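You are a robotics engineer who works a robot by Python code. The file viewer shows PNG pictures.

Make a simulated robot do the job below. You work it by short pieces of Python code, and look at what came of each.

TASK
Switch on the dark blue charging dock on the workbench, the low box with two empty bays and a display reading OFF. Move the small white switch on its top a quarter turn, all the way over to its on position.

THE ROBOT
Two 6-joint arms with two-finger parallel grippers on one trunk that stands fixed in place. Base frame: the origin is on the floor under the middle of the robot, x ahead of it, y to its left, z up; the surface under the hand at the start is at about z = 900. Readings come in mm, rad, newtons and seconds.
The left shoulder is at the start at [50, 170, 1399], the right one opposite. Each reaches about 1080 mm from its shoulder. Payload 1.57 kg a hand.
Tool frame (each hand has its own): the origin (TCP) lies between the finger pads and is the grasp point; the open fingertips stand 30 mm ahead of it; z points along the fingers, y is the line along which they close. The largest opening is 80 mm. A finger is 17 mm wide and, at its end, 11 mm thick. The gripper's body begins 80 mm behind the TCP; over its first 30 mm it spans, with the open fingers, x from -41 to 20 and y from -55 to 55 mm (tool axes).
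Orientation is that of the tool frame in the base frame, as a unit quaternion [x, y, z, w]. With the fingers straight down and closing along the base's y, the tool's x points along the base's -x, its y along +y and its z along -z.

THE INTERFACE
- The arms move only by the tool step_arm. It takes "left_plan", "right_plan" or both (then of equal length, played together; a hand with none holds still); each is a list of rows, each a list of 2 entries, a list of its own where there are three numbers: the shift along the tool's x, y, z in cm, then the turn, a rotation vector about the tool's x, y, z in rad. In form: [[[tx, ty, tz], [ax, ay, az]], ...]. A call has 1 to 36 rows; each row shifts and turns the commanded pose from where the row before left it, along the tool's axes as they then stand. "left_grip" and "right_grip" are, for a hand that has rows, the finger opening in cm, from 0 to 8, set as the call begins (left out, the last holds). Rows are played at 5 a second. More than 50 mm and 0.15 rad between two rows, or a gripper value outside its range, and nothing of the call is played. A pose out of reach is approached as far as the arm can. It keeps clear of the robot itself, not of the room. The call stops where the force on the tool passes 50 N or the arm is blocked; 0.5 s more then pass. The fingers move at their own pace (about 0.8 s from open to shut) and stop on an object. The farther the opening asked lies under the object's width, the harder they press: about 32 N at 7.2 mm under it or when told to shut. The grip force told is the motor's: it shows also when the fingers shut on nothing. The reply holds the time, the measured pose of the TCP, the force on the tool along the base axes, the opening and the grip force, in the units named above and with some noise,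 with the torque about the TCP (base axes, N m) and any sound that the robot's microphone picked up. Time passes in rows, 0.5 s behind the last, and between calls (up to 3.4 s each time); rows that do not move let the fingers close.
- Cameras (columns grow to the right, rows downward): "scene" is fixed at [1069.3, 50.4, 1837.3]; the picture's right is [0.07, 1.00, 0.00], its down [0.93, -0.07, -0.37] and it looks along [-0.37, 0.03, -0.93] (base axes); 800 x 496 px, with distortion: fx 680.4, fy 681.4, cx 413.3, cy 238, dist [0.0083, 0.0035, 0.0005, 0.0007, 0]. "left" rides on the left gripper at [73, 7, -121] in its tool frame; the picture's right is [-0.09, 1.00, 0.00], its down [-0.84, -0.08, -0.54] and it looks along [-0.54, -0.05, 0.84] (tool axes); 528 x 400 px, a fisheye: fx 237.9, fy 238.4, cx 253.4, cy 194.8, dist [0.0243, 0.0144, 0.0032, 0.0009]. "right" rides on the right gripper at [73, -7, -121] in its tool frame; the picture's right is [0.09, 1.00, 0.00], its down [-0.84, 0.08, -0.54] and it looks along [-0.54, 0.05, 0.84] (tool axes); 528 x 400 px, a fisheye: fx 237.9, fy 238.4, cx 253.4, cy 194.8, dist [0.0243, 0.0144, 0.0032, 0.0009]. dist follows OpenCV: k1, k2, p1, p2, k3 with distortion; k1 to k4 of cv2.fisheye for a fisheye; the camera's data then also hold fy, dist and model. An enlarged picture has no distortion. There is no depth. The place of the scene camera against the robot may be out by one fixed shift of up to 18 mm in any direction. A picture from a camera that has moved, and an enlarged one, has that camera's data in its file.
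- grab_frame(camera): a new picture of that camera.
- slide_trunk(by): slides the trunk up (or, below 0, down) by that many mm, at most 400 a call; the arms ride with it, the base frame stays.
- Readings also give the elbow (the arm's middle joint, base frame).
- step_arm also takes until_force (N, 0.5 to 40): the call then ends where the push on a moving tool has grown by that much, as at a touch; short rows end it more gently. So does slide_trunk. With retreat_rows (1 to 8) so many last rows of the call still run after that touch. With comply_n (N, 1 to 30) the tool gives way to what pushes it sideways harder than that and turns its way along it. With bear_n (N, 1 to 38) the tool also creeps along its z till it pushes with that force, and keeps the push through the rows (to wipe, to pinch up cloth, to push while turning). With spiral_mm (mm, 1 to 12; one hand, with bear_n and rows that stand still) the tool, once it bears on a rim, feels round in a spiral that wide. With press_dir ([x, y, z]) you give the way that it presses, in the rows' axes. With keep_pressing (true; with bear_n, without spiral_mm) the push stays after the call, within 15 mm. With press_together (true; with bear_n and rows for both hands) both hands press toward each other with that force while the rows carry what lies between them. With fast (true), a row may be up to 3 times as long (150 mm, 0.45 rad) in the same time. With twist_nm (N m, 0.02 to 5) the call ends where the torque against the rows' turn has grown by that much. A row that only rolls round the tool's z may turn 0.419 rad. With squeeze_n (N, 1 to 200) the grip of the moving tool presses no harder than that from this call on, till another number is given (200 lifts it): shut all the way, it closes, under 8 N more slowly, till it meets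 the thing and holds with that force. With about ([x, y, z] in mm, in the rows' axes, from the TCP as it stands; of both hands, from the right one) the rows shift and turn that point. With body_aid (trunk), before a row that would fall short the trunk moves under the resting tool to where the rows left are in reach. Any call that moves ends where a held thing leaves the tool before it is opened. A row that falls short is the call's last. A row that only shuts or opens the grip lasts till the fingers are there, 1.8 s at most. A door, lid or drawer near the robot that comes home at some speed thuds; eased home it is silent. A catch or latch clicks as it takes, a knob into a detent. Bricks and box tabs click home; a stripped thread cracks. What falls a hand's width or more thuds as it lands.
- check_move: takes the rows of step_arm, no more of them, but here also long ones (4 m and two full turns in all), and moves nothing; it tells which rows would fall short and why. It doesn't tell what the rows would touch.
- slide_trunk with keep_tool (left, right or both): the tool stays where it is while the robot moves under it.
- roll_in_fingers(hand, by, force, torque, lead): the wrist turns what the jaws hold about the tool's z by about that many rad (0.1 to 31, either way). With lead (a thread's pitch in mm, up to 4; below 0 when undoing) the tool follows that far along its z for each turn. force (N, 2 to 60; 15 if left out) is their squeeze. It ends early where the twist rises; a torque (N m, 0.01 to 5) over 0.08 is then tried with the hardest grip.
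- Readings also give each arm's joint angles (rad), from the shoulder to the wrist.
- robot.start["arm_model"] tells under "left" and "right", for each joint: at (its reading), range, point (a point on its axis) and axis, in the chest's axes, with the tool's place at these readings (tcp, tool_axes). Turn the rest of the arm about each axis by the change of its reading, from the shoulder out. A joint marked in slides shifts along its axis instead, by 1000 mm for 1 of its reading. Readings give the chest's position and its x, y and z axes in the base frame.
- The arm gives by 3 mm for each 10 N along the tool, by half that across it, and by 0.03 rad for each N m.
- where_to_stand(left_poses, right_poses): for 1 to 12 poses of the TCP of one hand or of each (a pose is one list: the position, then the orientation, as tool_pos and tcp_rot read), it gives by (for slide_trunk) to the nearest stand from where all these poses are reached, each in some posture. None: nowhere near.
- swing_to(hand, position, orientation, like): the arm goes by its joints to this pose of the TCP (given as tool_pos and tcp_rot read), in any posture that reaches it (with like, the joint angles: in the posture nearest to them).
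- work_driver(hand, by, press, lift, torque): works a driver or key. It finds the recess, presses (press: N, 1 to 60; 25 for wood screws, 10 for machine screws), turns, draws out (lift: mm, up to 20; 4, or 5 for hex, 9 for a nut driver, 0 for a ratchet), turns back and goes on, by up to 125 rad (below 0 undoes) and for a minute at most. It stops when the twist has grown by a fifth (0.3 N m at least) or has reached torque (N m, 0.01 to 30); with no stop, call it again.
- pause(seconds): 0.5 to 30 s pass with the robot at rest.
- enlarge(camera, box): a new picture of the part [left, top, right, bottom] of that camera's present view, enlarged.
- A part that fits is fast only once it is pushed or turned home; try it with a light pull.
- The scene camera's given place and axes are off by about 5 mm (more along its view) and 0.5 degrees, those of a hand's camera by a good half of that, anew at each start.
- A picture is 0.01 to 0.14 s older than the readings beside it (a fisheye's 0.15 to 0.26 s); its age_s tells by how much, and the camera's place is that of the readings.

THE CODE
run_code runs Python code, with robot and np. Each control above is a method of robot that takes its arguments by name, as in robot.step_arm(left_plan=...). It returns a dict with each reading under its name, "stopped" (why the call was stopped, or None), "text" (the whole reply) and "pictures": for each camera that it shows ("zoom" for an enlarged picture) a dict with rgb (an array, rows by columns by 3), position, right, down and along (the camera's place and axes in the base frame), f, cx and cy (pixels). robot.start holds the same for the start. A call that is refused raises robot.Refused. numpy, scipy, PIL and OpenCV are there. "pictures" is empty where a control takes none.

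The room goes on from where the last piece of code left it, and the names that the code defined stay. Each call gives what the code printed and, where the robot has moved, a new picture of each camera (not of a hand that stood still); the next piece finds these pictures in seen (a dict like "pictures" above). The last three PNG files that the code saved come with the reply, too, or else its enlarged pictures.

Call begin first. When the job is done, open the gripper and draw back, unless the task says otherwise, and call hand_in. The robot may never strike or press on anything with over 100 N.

Request:
begin()

```text
The code runs in /workdir/runs/start0.
clock: 0.0
left_tool_pos: [688.8, 382.9, 1177.5]
left_tcp_rot: [0.0, 1.0, 0.0, -0.001]
left_contact_force: [0.3, 0.1, 0.6]
left_moment: [-0.01, 0.01, -0.02]
left_gripper_width: 80.3
left_grasp_force: 0.0
left_joint angles: [0.323, 0.0, 0.12, 0.15, 0.0, -1.571, -0.323]
left_elbow: [591.6, 354.0, 1401.1]
right_tool_pos: [730.4, -214.3, 1176.1]
right_tcp_rot: [0.0, 1.0, 0.0, -0.001]
right_contact_force: [0.2, 0.4, 0.3]
right_moment: [0.02, -0.02, 0.0]
right_gripper_width: 80.1
right_grasp_force: 0.1
right_joint angles: [0.066, 0.0, 0.126, 0.155, 0.0, -1.571, -0.066]
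right_elbow: [628.1, -209.3, 1398.1]
trunk travel left (down, up): [-904.0, 66.0]
chest position: [1.4, 0.3, 1398.0]
chest axes: [[1.0, 0.0, -0.0015], [0.0, 1.0, -0.0003], [0.0015, 0.0003, 1.0]]
at 0 s; pictures: scene, right, left
```

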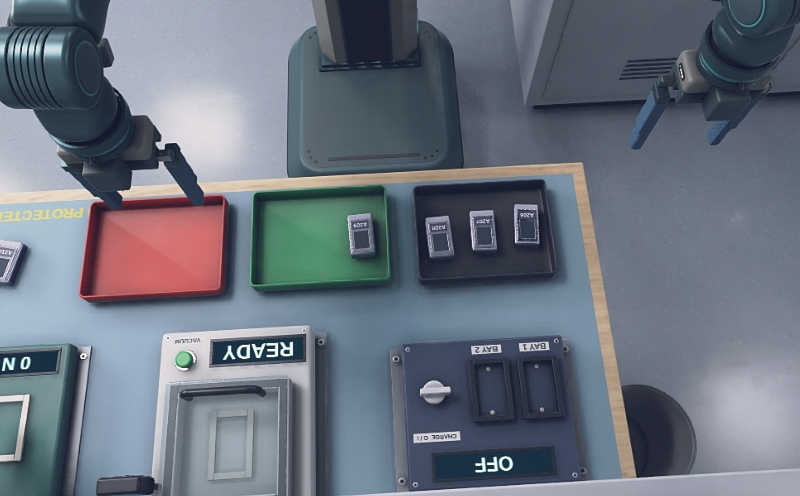

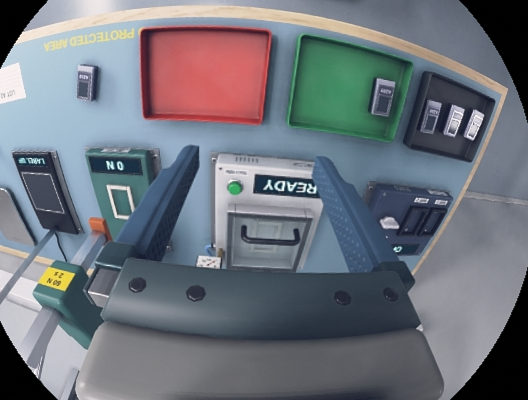

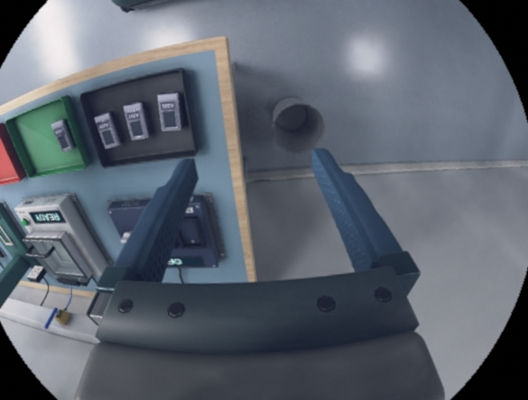

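```python
r=robot.enlarge(camera="scene", box=[380,320,600,496])
print(r['text'])
z=r['pictures']['zoom']
print({k:v for k,v in z.items() if k!='rgb'}, z['rgb'].shape)
r2=robot.enlarge(camera="scene", box=[395,360,485,450])
print(robot.start.keys())
print(robot.start['arm_model'])
for k,p in robot.start['pictures'].items(): print(k,{a:b for a,b in p.items() if a!='rgb'})
```

```text
2.85 times; it has an f, cx and cy of its own
{'position': array([1069.3,   50.4, 1837.3]), 'right': array([0.0721, 0.9974, 0.    ]), 'down': array([ 0.927 , -0.067 , -0.3691]), 'along': array([-0.3681,  0.0266, -0.9294]), 'f': 1936.3, 'cx': 182.1, 'cy': -232.7, 'age_s': 0.036} (499, 800, 3)
dict_keys(['stopped', 'text', 'clock', 'left_tool_pos', 'left_tcp_rot', 'left_contact_force', 'left_moment', 'left_gripper_width', 'left_grasp_force', 'left_joint angles', 'left_elbow', 'right_tool_pos', 'right_tcp_rot', 'right_contact_force', 'right_moment', 'right_gripper_width', 'right_grasp_force', 'right_joint angles', 'right_elbow', 'trunk travel left (down, up)', 'chest position', 'chest axes', 'pictures', 'arm_model'])
{'left': {'at': [0.32219, 0.0, 0.1199, 0.15097, 0.00017, -1.57027, -0.32219], 'range': [[-1.8675, 1.8675], [0.0, 0.0], [0.0, 0.24435], [0.0, 0.24435], [-2.86234, 2.86234], [-2.00713, 2.00713], [-3.00197, 3.00197]], 'point': [[48.0, 169.7, -109.2], [47.9, 169.6, 0.8], [427.2, 296.2, 1.5], [589.3, 350.3, 1.7], [589.3, 350.3, 1.7], [684.1, 382.0, 1.9], [684.3, 382.0, -63.1]], 'axis': [[-0.0015, -0.0003, 1.0], [0.0, 0.0, 0.0], [0.9486, 0.3166, 0.0015], [0.9486, 0.3166, 0.0015], [-0.9486, -0.3166, -0.0015], [0.3166, -0.9486, 0.0004], [-0.002, -0.0003, 1.0]], 'slides': [False, False, True, True, False, False, False], 'tcp': [684.6, 382.1, -218.1], 'tool_axes': [[-1.0, 0.0, -0.002], [0.0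, 1.0, 0.0003], [0.002, 0.0003, -1.0]]}, 'right': {'at': [0.06562, 0.00017, 0.12479, 0.15481, 0.0, -1.57027, -0.06562], 'range': [[-1.8675, 1.8675], [0.0, 0.0], [0.0, 0.24435], [0.0, 0.24435], [-2.86234, 2.86234], [-2.00713, 2.00713], [-3.00197, 3.00197]], 'point': [[48.0, -170.3, -109.2], [47.9, -170.4, 0.8], [451.8, -196.9, 1.4], [626.3, -208.4, 1.6], [626.3, -208.4, 1.6], [726.1, -214.9, 1.8], [726.2, -214.9, -63.2]], 'axis': [[0.0015, 0.0003, -1.0], [0.0, 0.0, 0.0], [0.9979, -0.0656, 0.0015], [0.9979, -0.0656, 0.0015], [0.9979, -0.0656, 0.0015], [-0.0656, -0.9978, -0.0003], [0.002, 0.0002, -1.0]], 'slides': [False, False, True, True, False, False, False], 'tcp': [726.5, -214.9, -218.2], 'tool_axes': [[-1.0, 0.0, -0.002], [0.0, 1.0, 0.0002], [0.002, 0.0002, -1.0]]}}
scene {'position': array([1069.3,   50.4, 1837.3]), 'right': array([0.0721, 0.9974, 0.    ]), 'down': array([ 0.927 , -0.067 , -0.3691]), 'along': array([-0.3681,  0.0266, -0.9294]), 'f': 680.4, 'cx': 413.3, 'cy': 238.0, 'fy': 681.4, 'dist': array([0.0083, 0.0035, 0.0005, 0.0007, 0.    ]), 'model': 'radial', 'age_s': 0.036}
right {'position': array([ 656.2, -219.8, 1299.2]), 'right': array([-9.360e-02,  9.956e-01,  5.000e-04]), 'down': array([0.8369, 0.0785, 0.5417]), 'along': array([ 0.5392,  0.0511, -0.8406]), 'f': 237.9, 'cx': 253.4, 'cy': 194.8, 'fy': 238.4, 'dist': array([0.0243, 0.0144, 0.0032, 0.0009]), 'model': 'fisheye', 'age_s': 0.191}
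left {'position': array([ 614.9,  389.6, 1297.8]), 'right': array([9.250e-02, 9.957e-01, 3.000e-04]), 'down': array([ 0.8369, -0.0779,  0.5417]), 'along': array([ 0.5395, -0.0499, -0.8405]), 'f': 237.9, 'cx': 253.4, 'cy': 194.8, 'fy': 238.4, 'dist': array([0.0243, 0.0144, 0.0032, 0.0009]), 'model': 'fisheye', 'age_s': 0.218}
at 0 s; pictures: 002_zoom.png, 003_zoom.png
```

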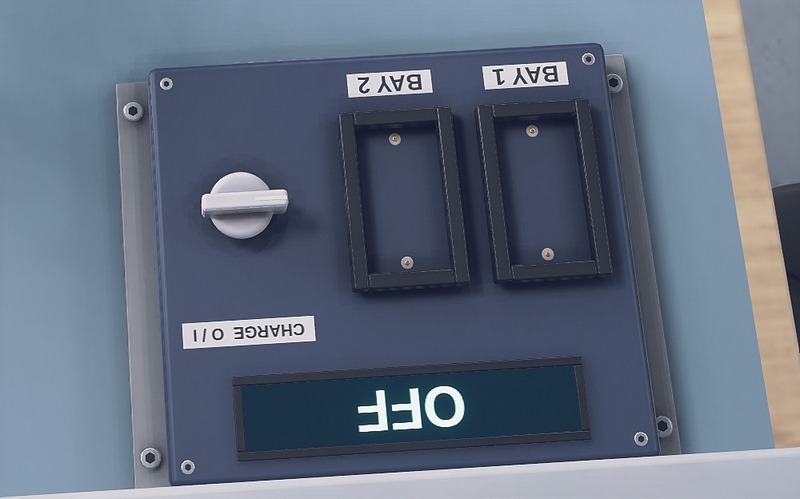

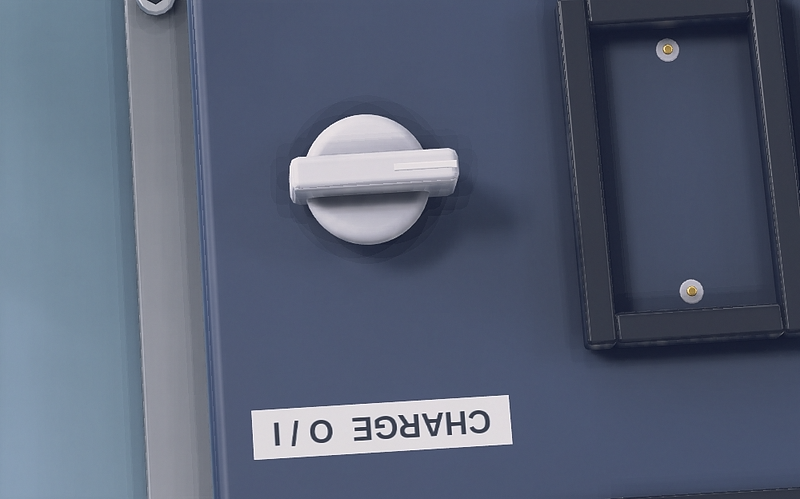

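```python
from scipy.spatial.transform import Rotation as Rot
import cv2
from PIL import Image
state=dict(robot.start)
def upd(r):
    global state
    for k,v in r.items():
        if k!='pictures': state[k]=v
    return r
def pose(h='left'):
    return np.array(state[h+'_tool_pos'],float), Rot.from_quat(state[h+'_tcp_rot'])
def rows_to(p1,R1,h='left',step=30,astep=0.12,p0=None,R0=None):
    if p0 is None: p0,R0=pose(h)
    p1=np.array(p1,float)
    rv=(R0.inv()*R1).as_rotvec()
    n=int(max(1,np.ceil(np.linalg.norm(p1-p0)/step),np.ceil(np.linalg.norm(rv)/astep)))
    rows=[];Rc=R0
    for i in range(n):
        d=Rc.inv().apply((p1-p0)/n)/10
        rows.append([d.tolist(),(rv/n).tolist()])
        Rc=Rc*Rot.from_rotvec(rv/n)
    return rows
DOWN=Rot.from_quat([0,1,0,0])
def Rz(a): return Rot.from_rotvec([0,0,a])
def ray(p,u,v):
    if p.get('model')=='fisheye':
        K=np.array([[p['f'],0,p['cx']],[0,p['fy'],p['cy']],[0,0,1]])
        x,y=cv2.fisheye.undistortPoints(np.array([[[u,v]]],float),K,np.array(p['dist'],float))[0,0]
    elif p.get('model')=='radial':
        K=np.array([[p['f'],0,p['cx']],[0,p['fy'],p['cy']],[0,0,1]])
        x,y=cv2.undistortPoints(np.array([[[u,v]]],float),K,np.array(p['dist'],float))[0,0]
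    else:
        x=(u-p['cx'])/p['f'];y=(v-p['cy'])/p['f']
    d=x*np.array(p['right'])+y*np.array(p['down'])+np.array(p['along'])
    return np.array(p['position'],float), d/np.linalg.norm(d)
def tri(rs):
    A=np.zeros((3,3));b=np.zeros(3)
    for o,d in rs:
        M=np.eye(3)-np.outer(d,d);A+=M;b+=M@o
    x=np.linalg.solve(A,b)
    return x,[np.linalg.norm(np.cross(x-o,d)) for o,d in rs]
def atz(r,z):
    o,d=r; return o+d*(z-o[2])/d[2]
S=robot.start['pictures']
print(tri([ray(S['scene'],435,391),ray(S['right'],389,222)]))
zs=r2['pictures']['zoom']
for x in (920,930,940,950):
    print(x,robot.check_move(left_plan=rows_to([x,88,1000],DOWN,step=200))['text'])
print(robot.check_move(left_plan=rows_to([820,100,1177],DOWN,step=200))['text'])
```

```text
(array([926.73368185,  92.45914787, 947.38966387]), [np.float64(5.450852933845559), np.float64(5.45085293384547)])
920 left hand would fall short: row 1, 2, 3 (row 1: the arm can't take that pose from this posture; short by 136.0 mm and 0.0 rad; no clear posture reaches the last pose from here; with body_aid the robot looks for a place from which the rows are in reach)
930 left hand would fall short: row 1, 2, 3 (row 1: the arm can't take that pose from this posture; short by 138.0 mm and 0.0 rad; no clear posture reaches the last pose from here; with body_aid the robot looks for a place from which the rows are in reach)
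940 left hand would fall short: row 1, 2, 3 (row 1: the arm can't take that pose from this posture; short by 140.0 mm and 0.0 rad; no clear posture reaches the last pose from here; with body_aid the robot looks for a place from which the rows are in reach)
950 left hand would fall short: row 1, 2, 3 (row 1: the arm can't take that pose from this posture; short by 141.0 mm and 0.0 rad; no clear posture reaches the last pose from here; with body_aid the robot looks for a place from which the rows are in reach)
every row is in reach
at 0 s; pictures: scene
```

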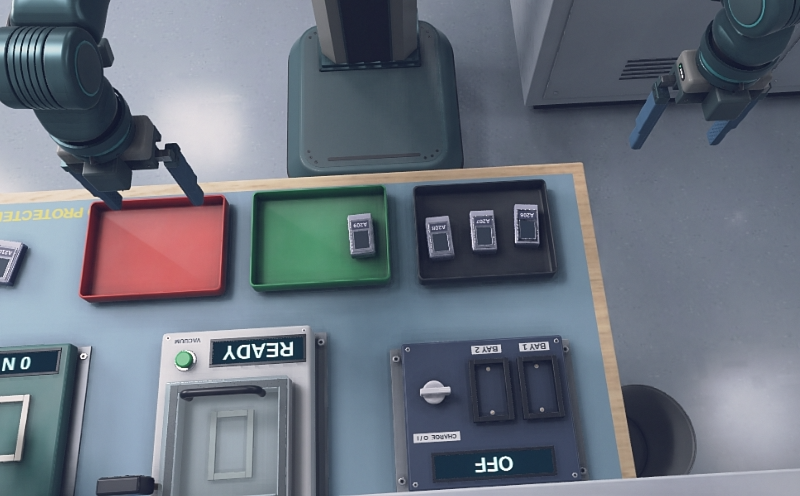

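```python
for nm,uv in dict(edge1=(300,178),edge2=(100,190),corner=(583,163),redTL=(90,202),redBR=(228,292),dockTL=(392,350),vac=(160,335)).items():
    print(nm,atz(ray(S['scene'],*uv),900).round())
print(robot.where_to_stand(left_poses=[[927,90,960,0,1,0,0]]))
r=upd(robot.step_arm(left_plan=rows_to([800,130,1177.5],DOWN)))
print(r['text'])
```

```text
edge1 [587. -89. 900.]
edge2 [ 585. -393.  900.]
corner [593. 348. 900.]
redTL [ 604. -406.  900.]
redBR [ 762. -194.  900.]
dockTL [863.  36. 900.]
vac [ 818. -288.  900.]
{'stopped': None, 'text': 'by: None', 'by': None, 'pictures': {}}
clock: 2.6
left_tool_pos: [797.7, 128.2, 1178.2]
left_tcp_rot: [0.0, 1.0, 0.0, -0.001]
left_contact_force: [0.2, -1.2, 1.0]
left_moment: [-0.05, 0.03, 0.0]
left_gripper_width: 80.3
left_grasp_force: 0.1
left_joint angles: [-0.054, 0.0, 0.161, 0.188, 0.0, -1.571, 0.054]
left_elbow: [697.9, 134.3, 1396.9]
right_tool_pos: [730.5, -214.2, 1176.0]
right_tcp_rot: [0.0, 1.0, 0.0, -0.001]
right_contact_force: [0.2, -0.6, 0.3]
right_moment: [0.03, 0.0, 0.01]
right_gripper_width: 80.1
right_grasp_force: 0.1
right_joint angles: [0.065, 0.0, 0.126, 0.155, 0.0, -1.571, -0.065]
right_elbow: [629.2, -207.3, 1398.6]
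left joints allow a turn about the tool's z of: [2.967, -2.967]
trunk travel left (down, up): [-904.0, 66.0]
chest position: [1.5, -0.1, 1398.0]
chest axes: [[1.0, 0.0, -0.0016], [0.0, 1.0, 0.0], [0.0016, 0.0, 1.0]]
at 3 s; pictures: scene, left
```

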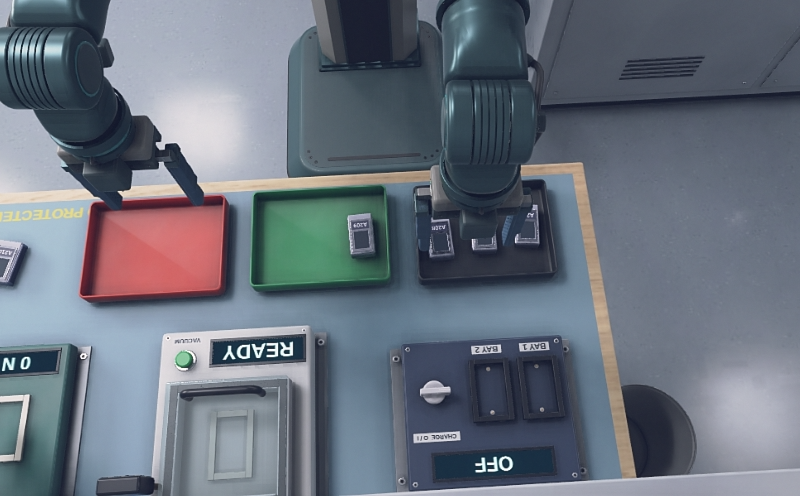

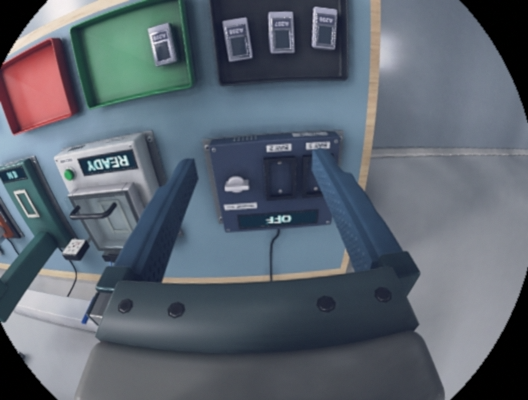

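```python
L1=seen['left']
rz=robot.enlarge(camera='left',box=[205,160,270,215]); z1=rz['pictures']['zoom']
print({k:v for k,v in z1.items() if k!='rgb'})
print(tri([ray(S['scene'],435,391),ray(L1,236,183)]))
print(tri([ray(S['right'],389,222),ray(L1,236,183)]))
for x in (880,900,910,920,925,930,935,940):
    print(x,robot.check_move(left_plan=rows_to([x,90,1178],DOWN,step=200))['text'], robot.where_to_stand(left_poses=[[x,90,960,0,1,0,0]])['by'])
```

```text
{'position': array([ 726.6,  135. , 1297.7]), 'right': array([ 0.0933,  0.9957, -0.0014]), 'down': array([ 0.8383, -0.0778,  0.5397]), 'along': array([ 0.5373, -0.0515, -0.8418]), 'f': 1899.6, 'cx': 394.3, 'cy': 323.7, 'age_s': 0.207}
(array([928.81879239,  87.02147514, 939.27617954]), [np.float64(1.8685468122522688), np.float64(1.8685468122521842)])
(array([916.88104543,  87.99710572, 957.76733373]), [np.float64(0.9429119727384709), np.float64(0.9429119727382796)])
880 every row is in reach None
900 every row is in reach None
910 every row is in reach None
920 every row is in reach None
925 left hand would fall short: row 1 (row 1: joint 2, 3 at its end (1 is at the shoulder); short by 6.0 mm and 0.0 rad; no clear posture reaches the last pose from here; with body_aid the robot looks for a place from which the rows are in reach) None
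930 left hand would fall short: row 1 (row 1: joint 2, 3 at its end (1 is at the shoulder); short by 11.0 mm and 0.0 rad; no clear posture reaches the last pose from here; with body_aid the robot looks for a place from which the rows are in reach) None
935 left hand would fall short: row 1 (row 1: joint 2, 3 at its end (1 is at the shoulder); short by 16.0 mm and 0.0 rad; no clear posture reaches the last pose from here; with body_aid the robot looks for a place from which the rows are in reach) None
940 left hand would fall short: row 1 (row 1: joint 2, 3 at its end (1 is at the shoulder); short by 21.0 mm and 0.0 rad; no clear posture reaches the last pose from here; with body_aid the robot looks for a place from which the rows are in reach) None
at 3 s; pictures: scene, 013_zoom.png
```

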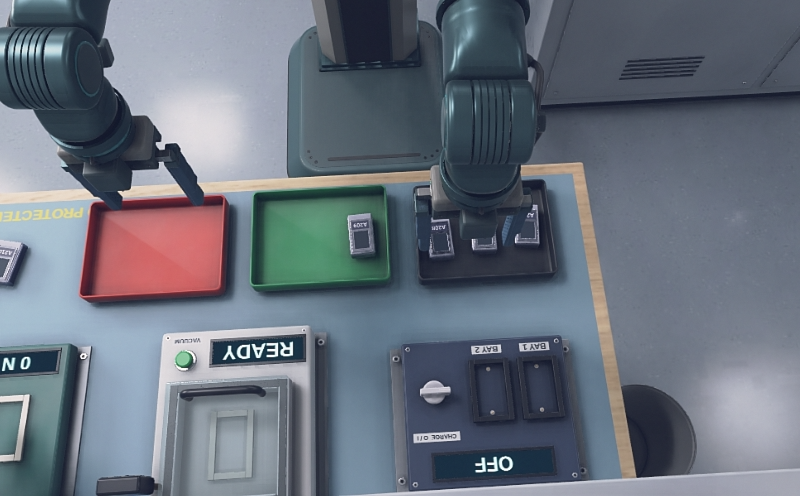

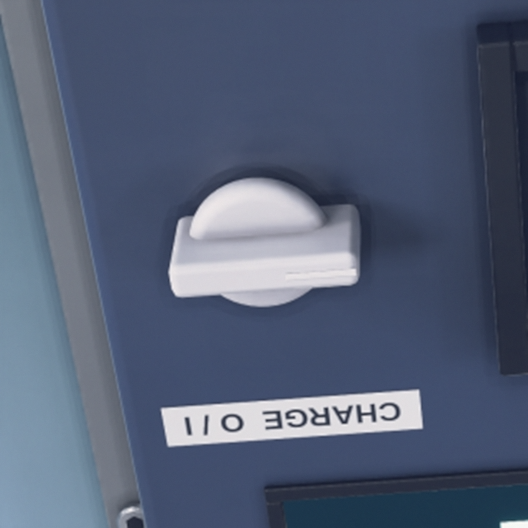

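```python
rows=rows_to([490,-260,1176],DOWN,h='right')
print(robot.check_move(right_plan=rows)['text'])
r=upd(robot.step_arm(right_plan=rows)); print(r['stopped'],pose('right')[0])
r=upd(robot.slide_trunk(by=-100)); print(r['text'])
```

```text
every row is in reach
None [ 490.2 -261.6 1177.6]
clock: 6.6
left_tool_pos: [799.2, 127.3, 1077.8]
left_tcp_rot: [0.0, 1.0, 0.0, -0.001]
left_contact_force: [-0.2, -0.2, -0.3]
left_moment: [0.0, -0.03, 0.01]
left_gripper_width: 80.3
left_grasp_force: 0.1
left_joint angles: [-0.054, 0.0, 0.161, 0.188, 0.0, -1.571, 0.054]
left_elbow: [699.6, 133.4, 1298.0]
right_tool_pos: [490.0, -261.0, 1077.7]
right_tcp_rot: [0.0, 1.0, 0.0, -0.001]
right_contact_force: [-0.2, 0.2, 1.1]
right_moment: [0.0, -0.01, 0.01]
right_gripper_width: 80.1
right_grasp_force: 0.1
right_joint angles: [0.204, 0.0, 0.01, 0.038, 0.0, -1.571, -0.204]
right_elbow: [391.6, -237.7, 1296.7]
trunk travel left (down, up): [-804.0, 166.0]
chest position: [2.0, 0.3, 1299.9]
chest axes: [[1.0, 0.0, -0.0012], [0.0, 1.0, 0.0002], [0.0012, -0.0002, 1.0]]
at 7 s; pictures: scene, right, left
```

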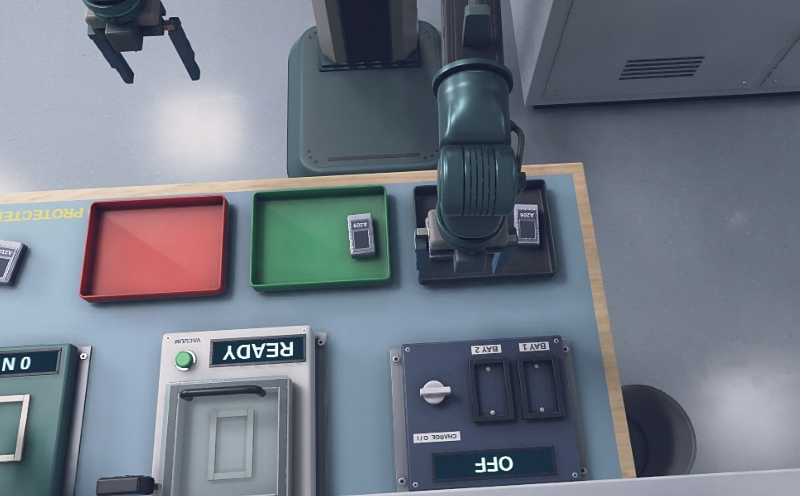

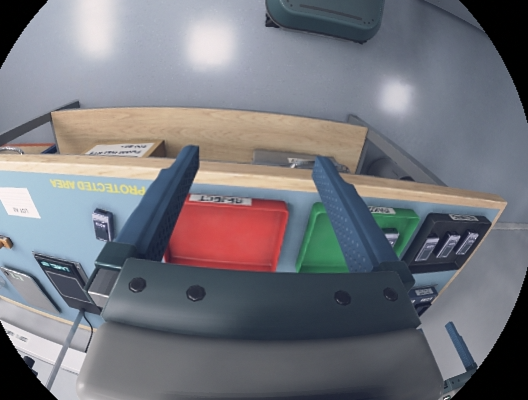

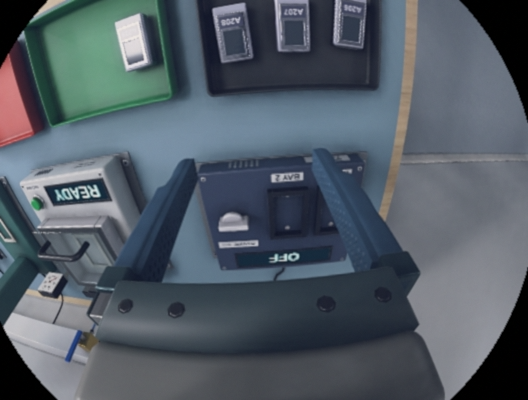

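```python
L2=seen['left']
z2=robot.enlarge(camera='left',box=[195,185,275,260])['pictures']['zoom']
rows=rows_to([840,88,1078],Rz(np.pi/2)*DOWN)
print(robot.check_move(left_plan=rows)['text'])
r=upd(robot.step_arm(left_plan=rows)); print(r['text'])
```

```text
every row is in reach
clock: 9.9
left_tool_pos: [840.4, 88.2, 1078.0]
left_tcp_rot: [-0.707, 0.707, 0.0, 0.001]
left_contact_force: [0.2, -0.7, 0.2]
left_moment: [0.01, -0.03, 0.01]
left_gripper_width: 80.3
left_grasp_force: 0.0
left_joint angles: [-0.103, 0.0, 0.183, 0.209, -0.002, -1.567, 1.672]
left_elbow: [737.0, 100.1, 1297.1]
right_tool_pos: [490.4, -262.0, 1077.9]
right_tcp_rot: [0.0, 1.0, 0.0, -0.001]
right_contact_force: [0.4, 0.3, -0.2]
right_moment: [0.04, -0.01, -0.01]
right_gripper_width: 80.1
right_grasp_force: 0.1
right_joint angles: [0.204, 0.0, 0.01, 0.038, 0.0, -1.571, -0.204]
right_elbow: [391.6, -237.7, 1296.7]
left joints allow a turn about the tool's z of: [4.538, -1.222]
trunk travel left (down, up): [-804.0, 166.0]
chest position: [2.2, 0.2, 1299.4]
chest axes: [[1.0, 0.0, -0.0014], [0.0, 1.0, 0.0002], [0.0014, -0.0002, 1.0]]
at 10 s; pictures: scene, left, 035_zoom.png
```

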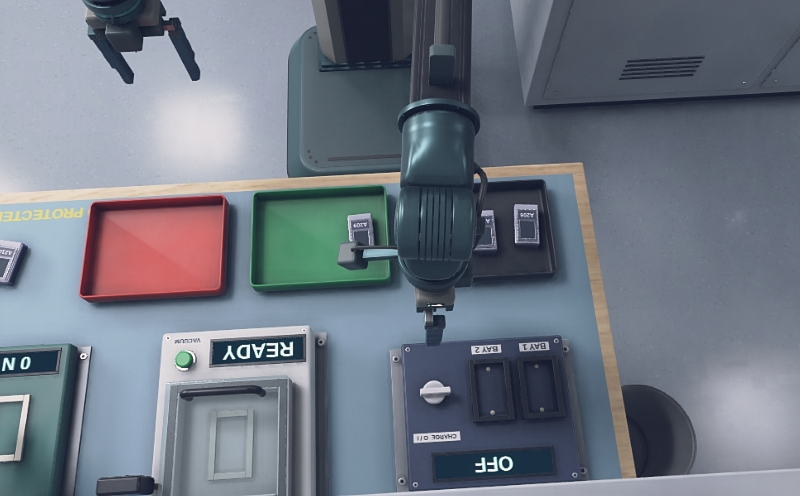

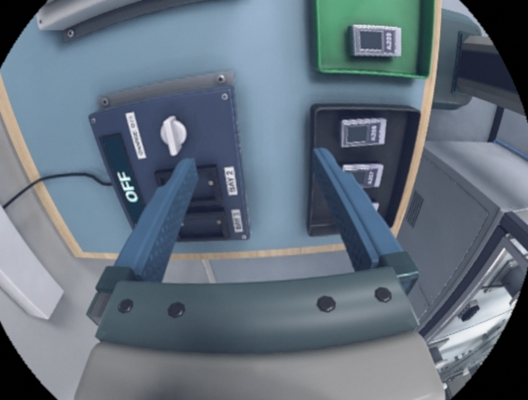

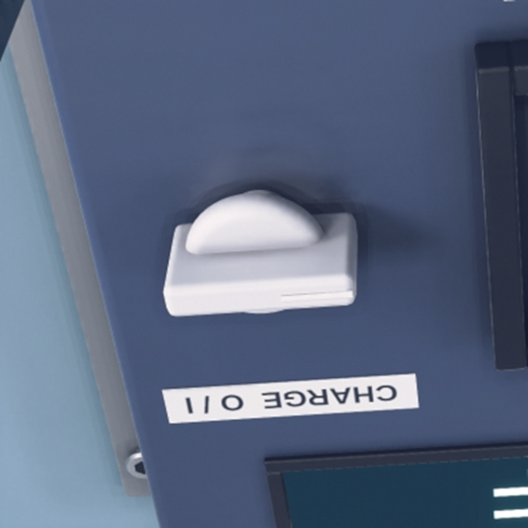

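```python
L3=seen['left']
z3=robot.enlarge(camera='left',box=[135,95,215,175])['pictures']['zoom']
# shelf edge: plane from the scene camera
o,d1=ray(S['scene'],400,491);_,d2=ray(S['scene'],790,470)
n=np.cross(d1,d2)
for uv in [(63,291),(0,208),(49,319)]:
    oo,dd=ray(L3,*uv); t=(o-oo)@n/(dd@n); print(uv,(oo+t*dd).round())
```

```text
(63, 291) [1054.  186. 1092.]
(0, 208) [1052.   75. 1094.]
(49, 319) [1055.  189. 1126.]
at 10 s; pictures: 039_zoom.png
```

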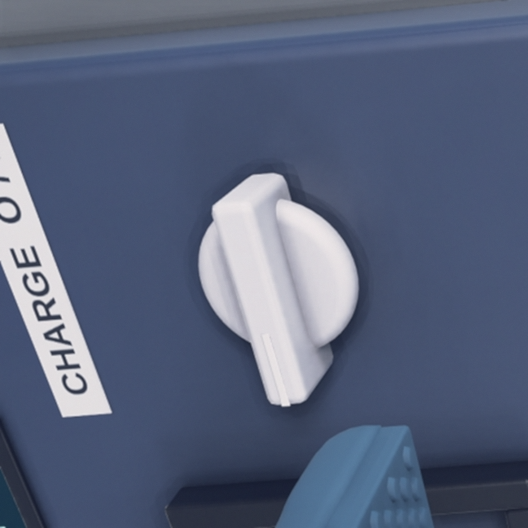

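```python
F={'ptr_in':[(z1,286,276),(z2,281,298),(z3,267,336)],
   'ptr_out':[(z1,357,273),(z2,353,296),(z3,286,405)],
   'lab_nr':[(z1,419,390),(z2,416,374),(z3,111,413)],
   'lab_fr':[(z1,423,428),(z2,419,407),(z3,62,417)],
   'bar_far_minusy':[(z1,174,296),(z2,169,315),(z3,213,209)]}
for k,v in F.items():
    x,e=tri([ray(*a) for a in v]); print(k,x.round(1),np.round(e,1))
for zz in (965,970,975):
    print(zz,[atz(ray(zs,*uv),zz).round(1) for uv in [(394,167),(457,164),(291,158),(291,192),(458,148),(458,181)]])
def big(p,box,s=3,name='a.png'):
    im=Image.fromarray(p['rgb']).crop(box); im=im.resize((im.width*s,im.height*s),Image.BICUBIC); im.save(name)
big(z3,(180,150,380,430),3,'a.png'); big(z2,(150,170,380,330),4,'b.png')
```

```text
ptr_in [930.   93.6 961. ] [2.1 1.5 0.8]
ptr_out [931.  108.3 960.3] [2.  1.8 0.6]
lab_nr [981.5 117.4 931.8] [2.2 1.8 0.9]
lab_fr [992.7 117.4 931.7] [2.2 1.7 0.9]
bar_far_minusy [933.1  69.7 960.4] [2.1 1.5 0.7]
965 [array([932.5,  92.8, 965. ]), array([932.9, 107.2, 965. ]), array([928.8,  69.6, 965. ]), array([936.4,  69. , 965. ]), array([929.3, 107.7, 965. ]), array([936.7, 107.1, 965. ])]
970 [array([933.3,  92.6, 970. ]), array([933.6, 106.9, 970. ]), array([929.6,  69.4, 970. ]), array([937.2,  68.9, 970. ]), array([930.1, 107.4, 970. ]), array([937.4, 106.7, 970. ])]
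975 [array([934.1,  92.3, 975. ]), array([934.4, 106.5, 975. ]), array([930.4,  69.3, 975. ]), array([937.9,  68.8, 975. ]), array([930.9, 107.1, 975. ]), array([938.2, 106.4, 975. ])]
at 10 s; pictures: a.png, b.png
```

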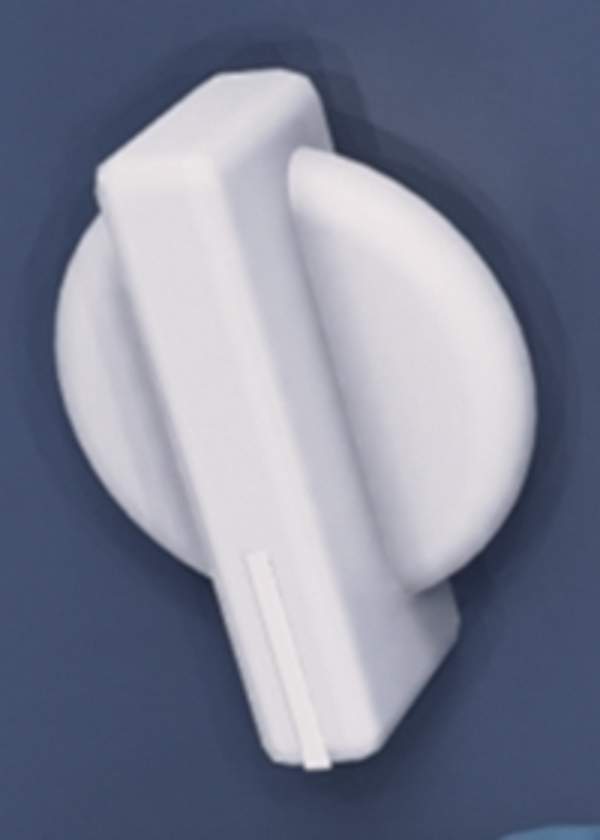

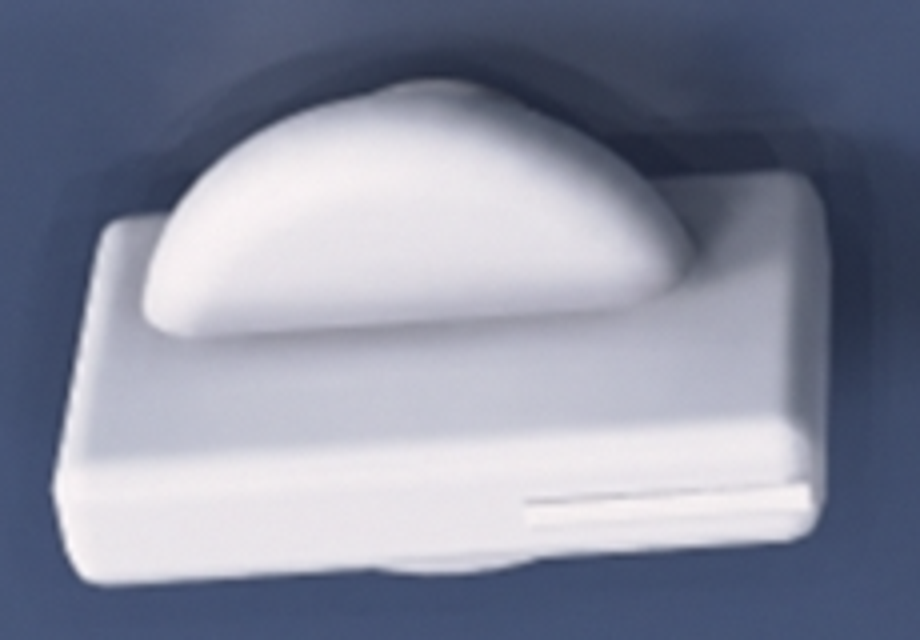

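```python
K=np.array([930,89,960.5])
rad=np.array([K[0]-50,K[1]-170,0]);rad/=np.linalg.norm(rad)
def Rk(yaw,lean=0.06):
    ax=np.cross([0,0,-1],rad)
    return Rot.from_rotvec(ax*lean)*Rz(yaw)*DOWN
R1=Rk(np.pi/2)
print(R1.apply([0,0,1]))
tip=np.array([930,89,1048.5])
p1=tip-R1.apply([0,0,30])
rows=rows_to(p1,R1,step=20)
print(robot.check_move(left_plan=rows)['text'])
r=upd(robot.step_arm(left_plan=rows,left_grip=3.0)); print(r['stopped'],pose()[0])
r=upd(robot.slide_trunk(by=-55,until_force=8)); print(r['text'])
```

```text
[ 0.05971159 -0.00549618 -0.99820054]
every row is in reach
None [ 928.1   90.3 1077.2]
clock: 15.3
left_tool_pos: [928.4, 90.7, 1023.4]
left_tcp_rot: [-0.706, 0.707, -0.025, 0.018]
left_contact_force: [0.4, 0.1, 0.4]
left_moment: [0.02, 0.02, 0.0]
left_gripper_width: 30.2
left_grasp_force: 0.2
left_joint angles: [-0.089, 0.0, 0.229, 0.237, 0.005, -1.506, 1.658]
left_elbow: [814.0, 102.4, 1243.7]
right_tool_pos: [490.0, -261.1, 1022.8]
right_tcp_rot: [0.0, 1.0, 0.0, -0.001]
right_contact_force: [-0.1, -0.8, 0.5]
right_moment: [-0.02, 0.02, -0.05]
right_gripper_width: 80.1
right_grasp_force: 0.1
right_joint angles: [0.204, 0.0, 0.01, 0.038, 0.0, -1.571, -0.204]
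right_elbow: [390.9, -243.2, 1242.3]
trunk travel left (down, up): [-749.0, 221.0]
chest position: [1.2, 0.2, 1243.9]
chest axes: [[1.0, 0.0, -0.0015], [0.0, 1.0, 0.0002], [0.0015, -0.0002, 1.0]]
at 15 s; pictures: scene, right, left
```

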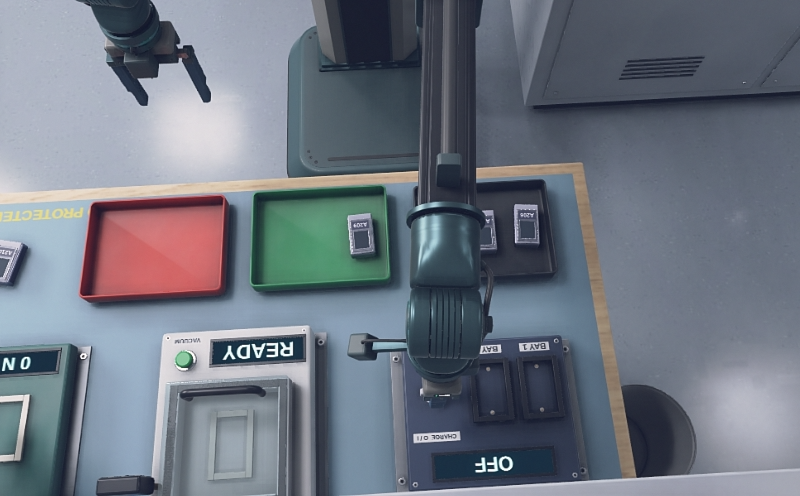

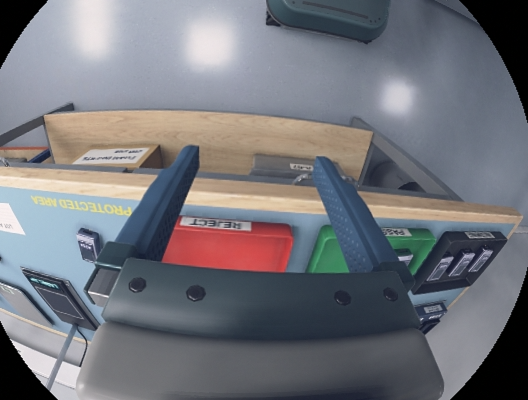

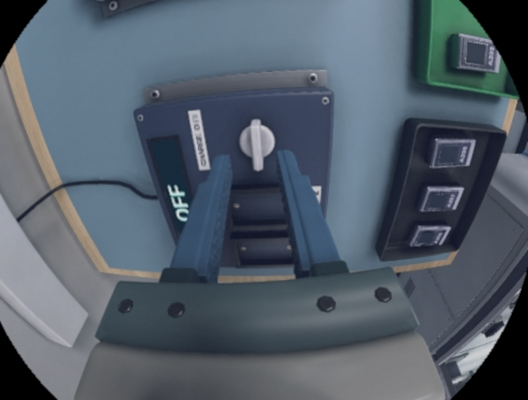

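```python
z4=robot.enlarge(camera='left',box=[208,100,304,196])['pictures']['zoom']
def proj(p,X):
    d=np.array(X,float)-np.array(p['position']); w=d@p['along']
    return np.array([p['cx']+p['f']*(d@p['right'])/w,p['cy']+p['f']*(d@p['down'])/w])
P,R=pose()
im=z4['rgb'].copy()
for sy in (-15,15):
    for sx in (-8.5,8.5):
        u=proj(z4,P+R.apply([sx,sy,30])); print(sx,sy,u); cv2.circle(im,tuple(int(round(a)) for a in u),3,(255,0,0),-1)
for X in ([930,93.6,961],[931,108.3,960.3],[933.1,69.7,960.4]):
    u=proj(z4,X); print(u); cv2.circle(im,tuple(int(round(a)) for a in u),2,(0,160,0),-1)
Image.fromarray(im).resize((1056,1056),Image.BICUBIC).save('a.png')
```

```text
-8.5 -15 [147.59713427 440.31878723]
8.5 -15 [130.02236944 327.42927617]
-8.5 15 [363.92039067 423.19050033]
8.5 15 [358.63180759 308.22409023]
[265.97686761 304.34715558]
[267.72185516 386.45172906]
[231.71946238 153.28008858]
at 15 s; pictures: a.png
```

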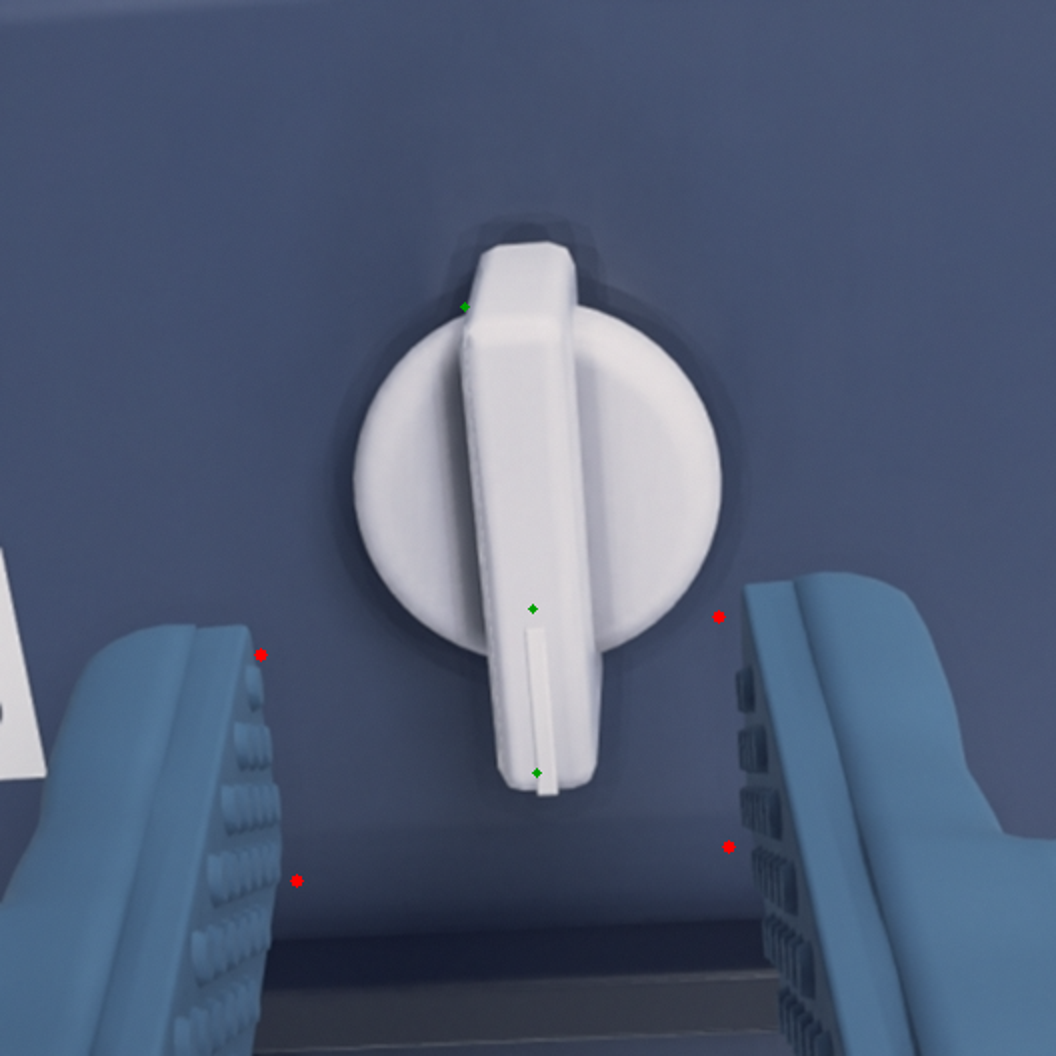

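```python
P4,R4=pose()
for zz in (958,960,962):
    a=atz(ray(z4,267.5,314),zz); b=atz(ray(z4,274,397),zz); c=atz(ray(z4,257.5,165),zz)
    print(zz,a.round(1),b.round(1),c.round(1),((b+c)/2).round(1),np.degrees(np.arctan2(*(b-c)[[1,0]])))
rows=[[[0,0,0],[0,0,np.pi/2/12]]]*12+[[[0,0,0],[0,0,0]]]*2
print(robot.check_move(left_plan=rows)['text'])
r=upd(robot.step_arm(left_plan=rows)); print(r['text'])
P5,R5=pose()
z5=robot.enlarge(camera='left',box=[208,100,304,196])['pictures']['zoom']
Image.fromarray(z5['rgb']).resize((1056,1056),Image.BICUBIC).save('a.png')
```

```text
958 [930.2  96.5 958. ] [930.3 111.5 958. ] [929.6  72.4 958. ] [930.   91.9 958. ] 88.98999357071037
960 [930.   95.7 960. ] [930.2 110.5 960. ] [929.5  71.8 960. ] [929.8  91.2 960. ] 88.98999357071035
962 [929.8  94.8 962. ] [930.  109.5 962. ] [929.3  71.3 962. ] [929.6  90.4 962. ] 88.98999357071034
every row is in reach
clock: 18.4
left_tool_pos: [927.9, 90.5, 1023.4]
left_tcp_rot: [-0.002, 1.0, -0.004, 0.03]
left_contact_force: [-0.1, 0.9, 0.1]
left_mean force: [-0.08, -0.06, -0.02]
left_moment: [0.04, -0.02, -0.01]
left_gripper_width: 30.2
left_grasp_force: 0.1
left_joint angles: [-0.089, 0.0, 0.229, 0.237, 0.003, -1.51, 0.091]
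left_elbow: [814.0, 102.4, 1243.7]
right_tool_pos: [490.0, -261.1, 1022.8]
right_tcp_rot: [0.0, 1.0, 0.0, -0.001]
right_contact_force: [-0.3, -0.2, -0.5]
right_mean force: [0.03, -0.26, 0.3]
right_moment: [-0.02, -0.02, 0.02]
right_gripper_width: 80.1
right_grasp_force: 0.1
right_joint angles: [0.204, 0.0, 0.01, 0.038, 0.0, -1.571, -0.204]
right_elbow: [390.9, -243.2, 1242.3]
left joints allow a turn about the tool's z of: [2.967, -2.793]
trunk travel left (down, up): [-749.0, 221.0]
chest position: [1.2, 0.2, 1243.9]
chest axes: [[1.0, 0.0, -0.0015], [0.0, 1.0, 0.0003], [0.0015, -0.0003, 1.0]]
at 18 s; pictures: scene, left, a.png
```

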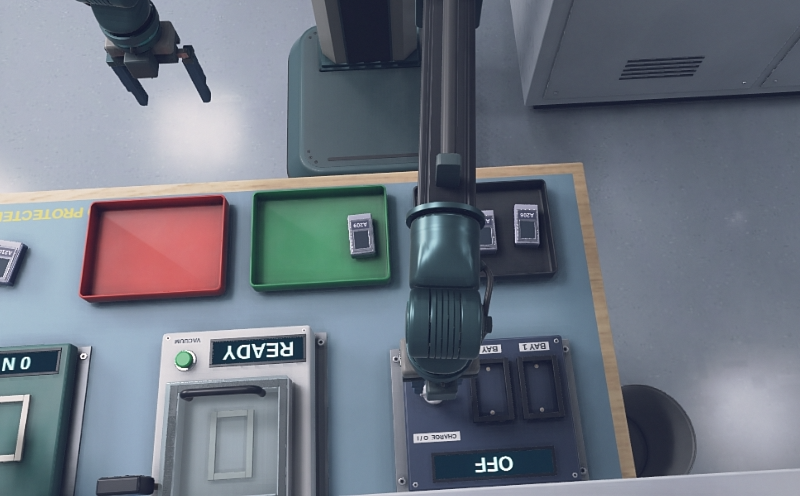

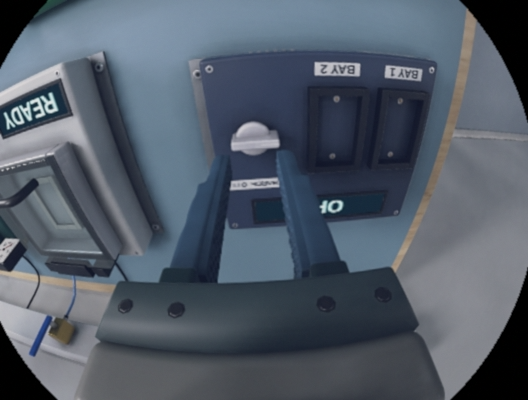

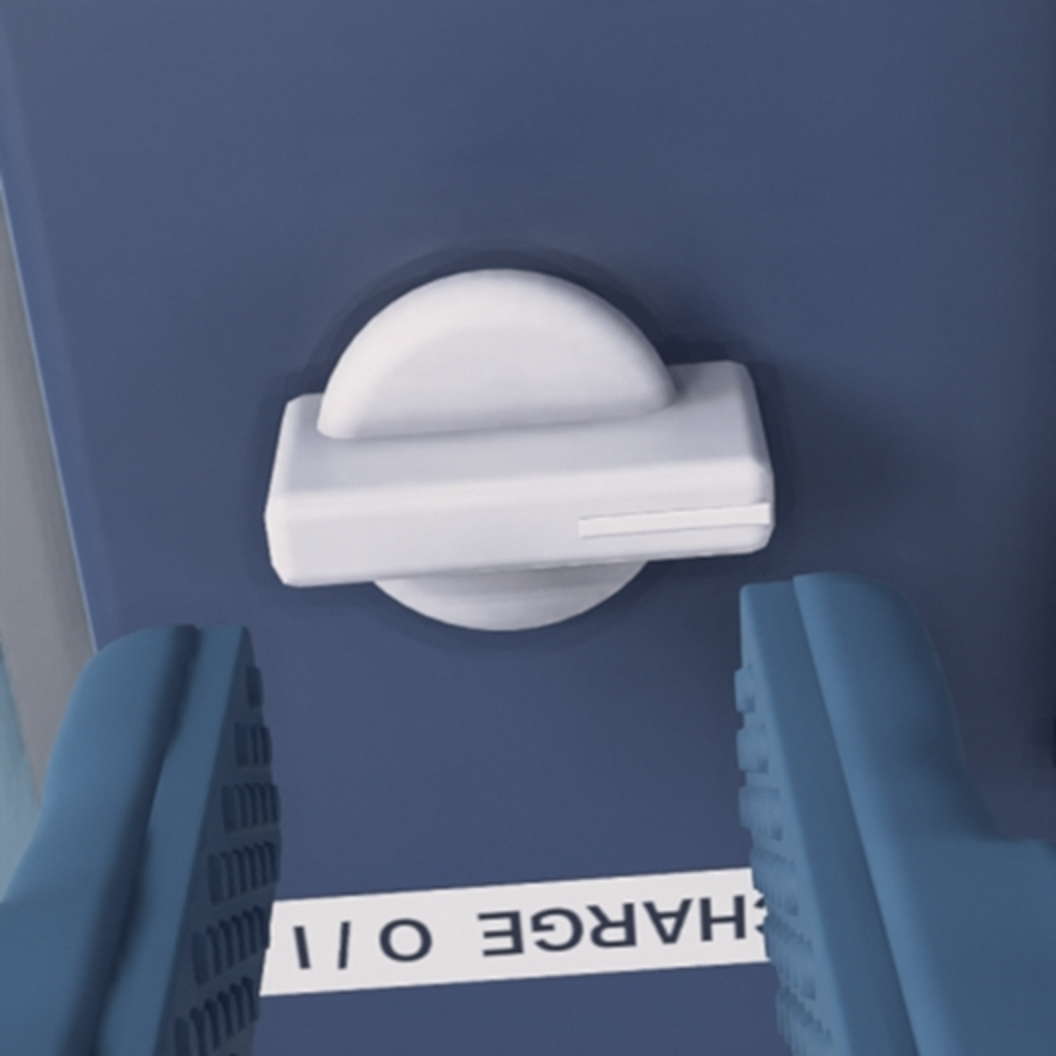

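```python
from scipy.optimize import least_squares
obs={'ptr_in':[(z1,286,276),(z2,281.3,298),(z3,266,334),(z4,267.5,314),(z5,289.5,263.5)],
   'ptr_out':[(z1,357,273),(z2,352.5,293.5),(z3,285.5,406),(z4,274,397),(z5,384.5,257)],
   'lab_nr':[(z1,419,390),(z2,416,374),(z3,111,413),(z4,23,388)],
   'lab_fr':[(z1,423,428),(z2,419,407),(z3,62,417)]}
def cam(p,c):
    M=np.array([p['right'],p['down'],p['along']]).T
    M2=M@Rot.from_rotvec(c[3:6]).as_matrix()
    q=dict(p);q['position']=np.array(p['position'])+M@c[:3];q['right'],q['down'],q['along']=M2.T
    return q
names=list(obs)
def res(x):
    c=x[:6];out=list(c[:3]/2.0)+list(c[3:]/0.005)
    for i,k in enumerate(names):
        X=x[6+3*i:9+3*i]
        for p,u,v in obs[k]:
            dist=np.linalg.norm(X-p['position'])
            out+=list((proj(cam(p,c),X)-[u,v])*dist/p['f']/0.5)
    return np.array(out)
x0=np.r_[np.zeros(6),[930,94,961,930,109,961,981,117,932,992,117,932]]
s=least_squares(res,x0);c=s.x[:6];print(c.round(4),s.x[6:].reshape(-1,3).round(1),np.abs(s.fun).max())
zt=s.x[8]
q4,q5=cam(z4,c),cam(z5,c)
a=atz(ray(q5,134,266),zt-1);b=atz(ray(q5,386,257),zt-1);print('ends',a,b,(a+b)/2)
# disc: centre by two views
print('disc',tri([ray(q4,269,240),ray(q5,249.5,224.5)]))
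# junction of bar side & disc top in z5
cx=(a+b)[0]/2
for hw in (4,4.5,5):
    o,d=ray(q5,250,213.5); t=(cx-hw-o[0])/d[0]; print(hw,o+t*d)
print('width',atz(ray(q4,236,230),zt-2),atz(ray(q4,290.5,230),zt-2))
for sy in (-16,16): print(proj(q4,P4+R4.apply([8.5,sy,30]))*2)
```

```text
[-1.4863  3.5984  0.1982 -0.0044  0.0064 -0.0047] [[929.   95.5 970.7]
 [929.2 109.7 970.7]
 [977.7 118.9 944.1]
 [988.  118.8 944.4]] 2.2028465543428952
ends [927.56271374  72.45232285 969.74020271] [929.21082374 110.03834851 969.74020271] [928.38676874  91.24533568 969.74020271]
disc (array([929.65915077,  89.97401296, 953.72786781]), [np.float64(0.5455789313021205), np.float64(0.545578931302421)])
4 [924.38676874  90.1183258  960.96373835]
4.5 [923.88676874  90.16062618 962.17864125]
5 [923.38676874  90.20292655 963.39354415]
width [933.70499313  83.1456139  968.74020271] [925.64832854  83.65662683 968.74020271]
[253.44457111 588.29023856]
[742.56422386 549.52588657]
at 18 s; pictures: none, as the robot has not moved
```

```python
a=-(np.pi/2-0.017)
rows=[[[0,0,0],[0,0,a/12]]]*12+[[[0,0,0],[0,0,0]]]*2
r=upd(robot.step_arm(left_plan=rows,left_grip=2.0))
P,R=pose();print(P,P+R.apply([0,0,30]),R.apply([0,1,0]))
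r=upd(robot.slide_trunk(by=-18,until_force=3)); print(r['text'])
P,R=pose();print(P+R.apply([0,0,30]))
z6=robot.enlarge(camera='left',box=[208,110,304,206])['pictures']['zoom']
Image.fromarray(z6['rgb']).resize((1056,1056),Image.BICUBIC).save('a.png')
```

```text
[ 927.8   90.7 1022.7] [929.66454126  90.60203034 992.75815824] [-0.99796546  0.01404192 -0.06219135]
clock: 23.2
left_tool_pos: [927.1, 91.0, 1003.3]
left_tcp_rot: [-0.701, 0.712, -0.024, 0.02]
left_contact_force: [0.1, 0.7, 0.2]
left_moment: [0.0, -0.02, 0.02]
left_gripper_width: 20.2
left_grasp_force: 0.1
left_joint angles: [-0.091, 0.0, 0.229, 0.237, 0.0, -1.508, 1.644]
left_elbow: [813.9, 100.9, 1223.7]
right_tool_pos: [490.4, -260.8, 1003.9]
right_tcp_rot: [0.0, 1.0, 0.0, -0.001]
right_contact_force: [0.2, -0.1, -0.1]
right_moment: [0.01, -0.02, 0.01]
right_gripper_width: 80.1
right_grasp_force: 0.0
right_joint angles: [0.204, 0.0, 0.01, 0.038, 0.0, -1.571, -0.204]
right_elbow: [391.0, -242.6, 1227.2]
trunk travel left (down, up): [-731.0, 239.0]
chest position: [2.3, -0.1, 1225.4]
chest axes: [[1.0, 0.0, -0.0016], [0.0, 1.0, 0.0002], [0.0016, -0.0002, 1.0]]
[928.96510641  90.81579492 973.35859979]
at 23 s; pictures: scene, right, left, a.png
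```

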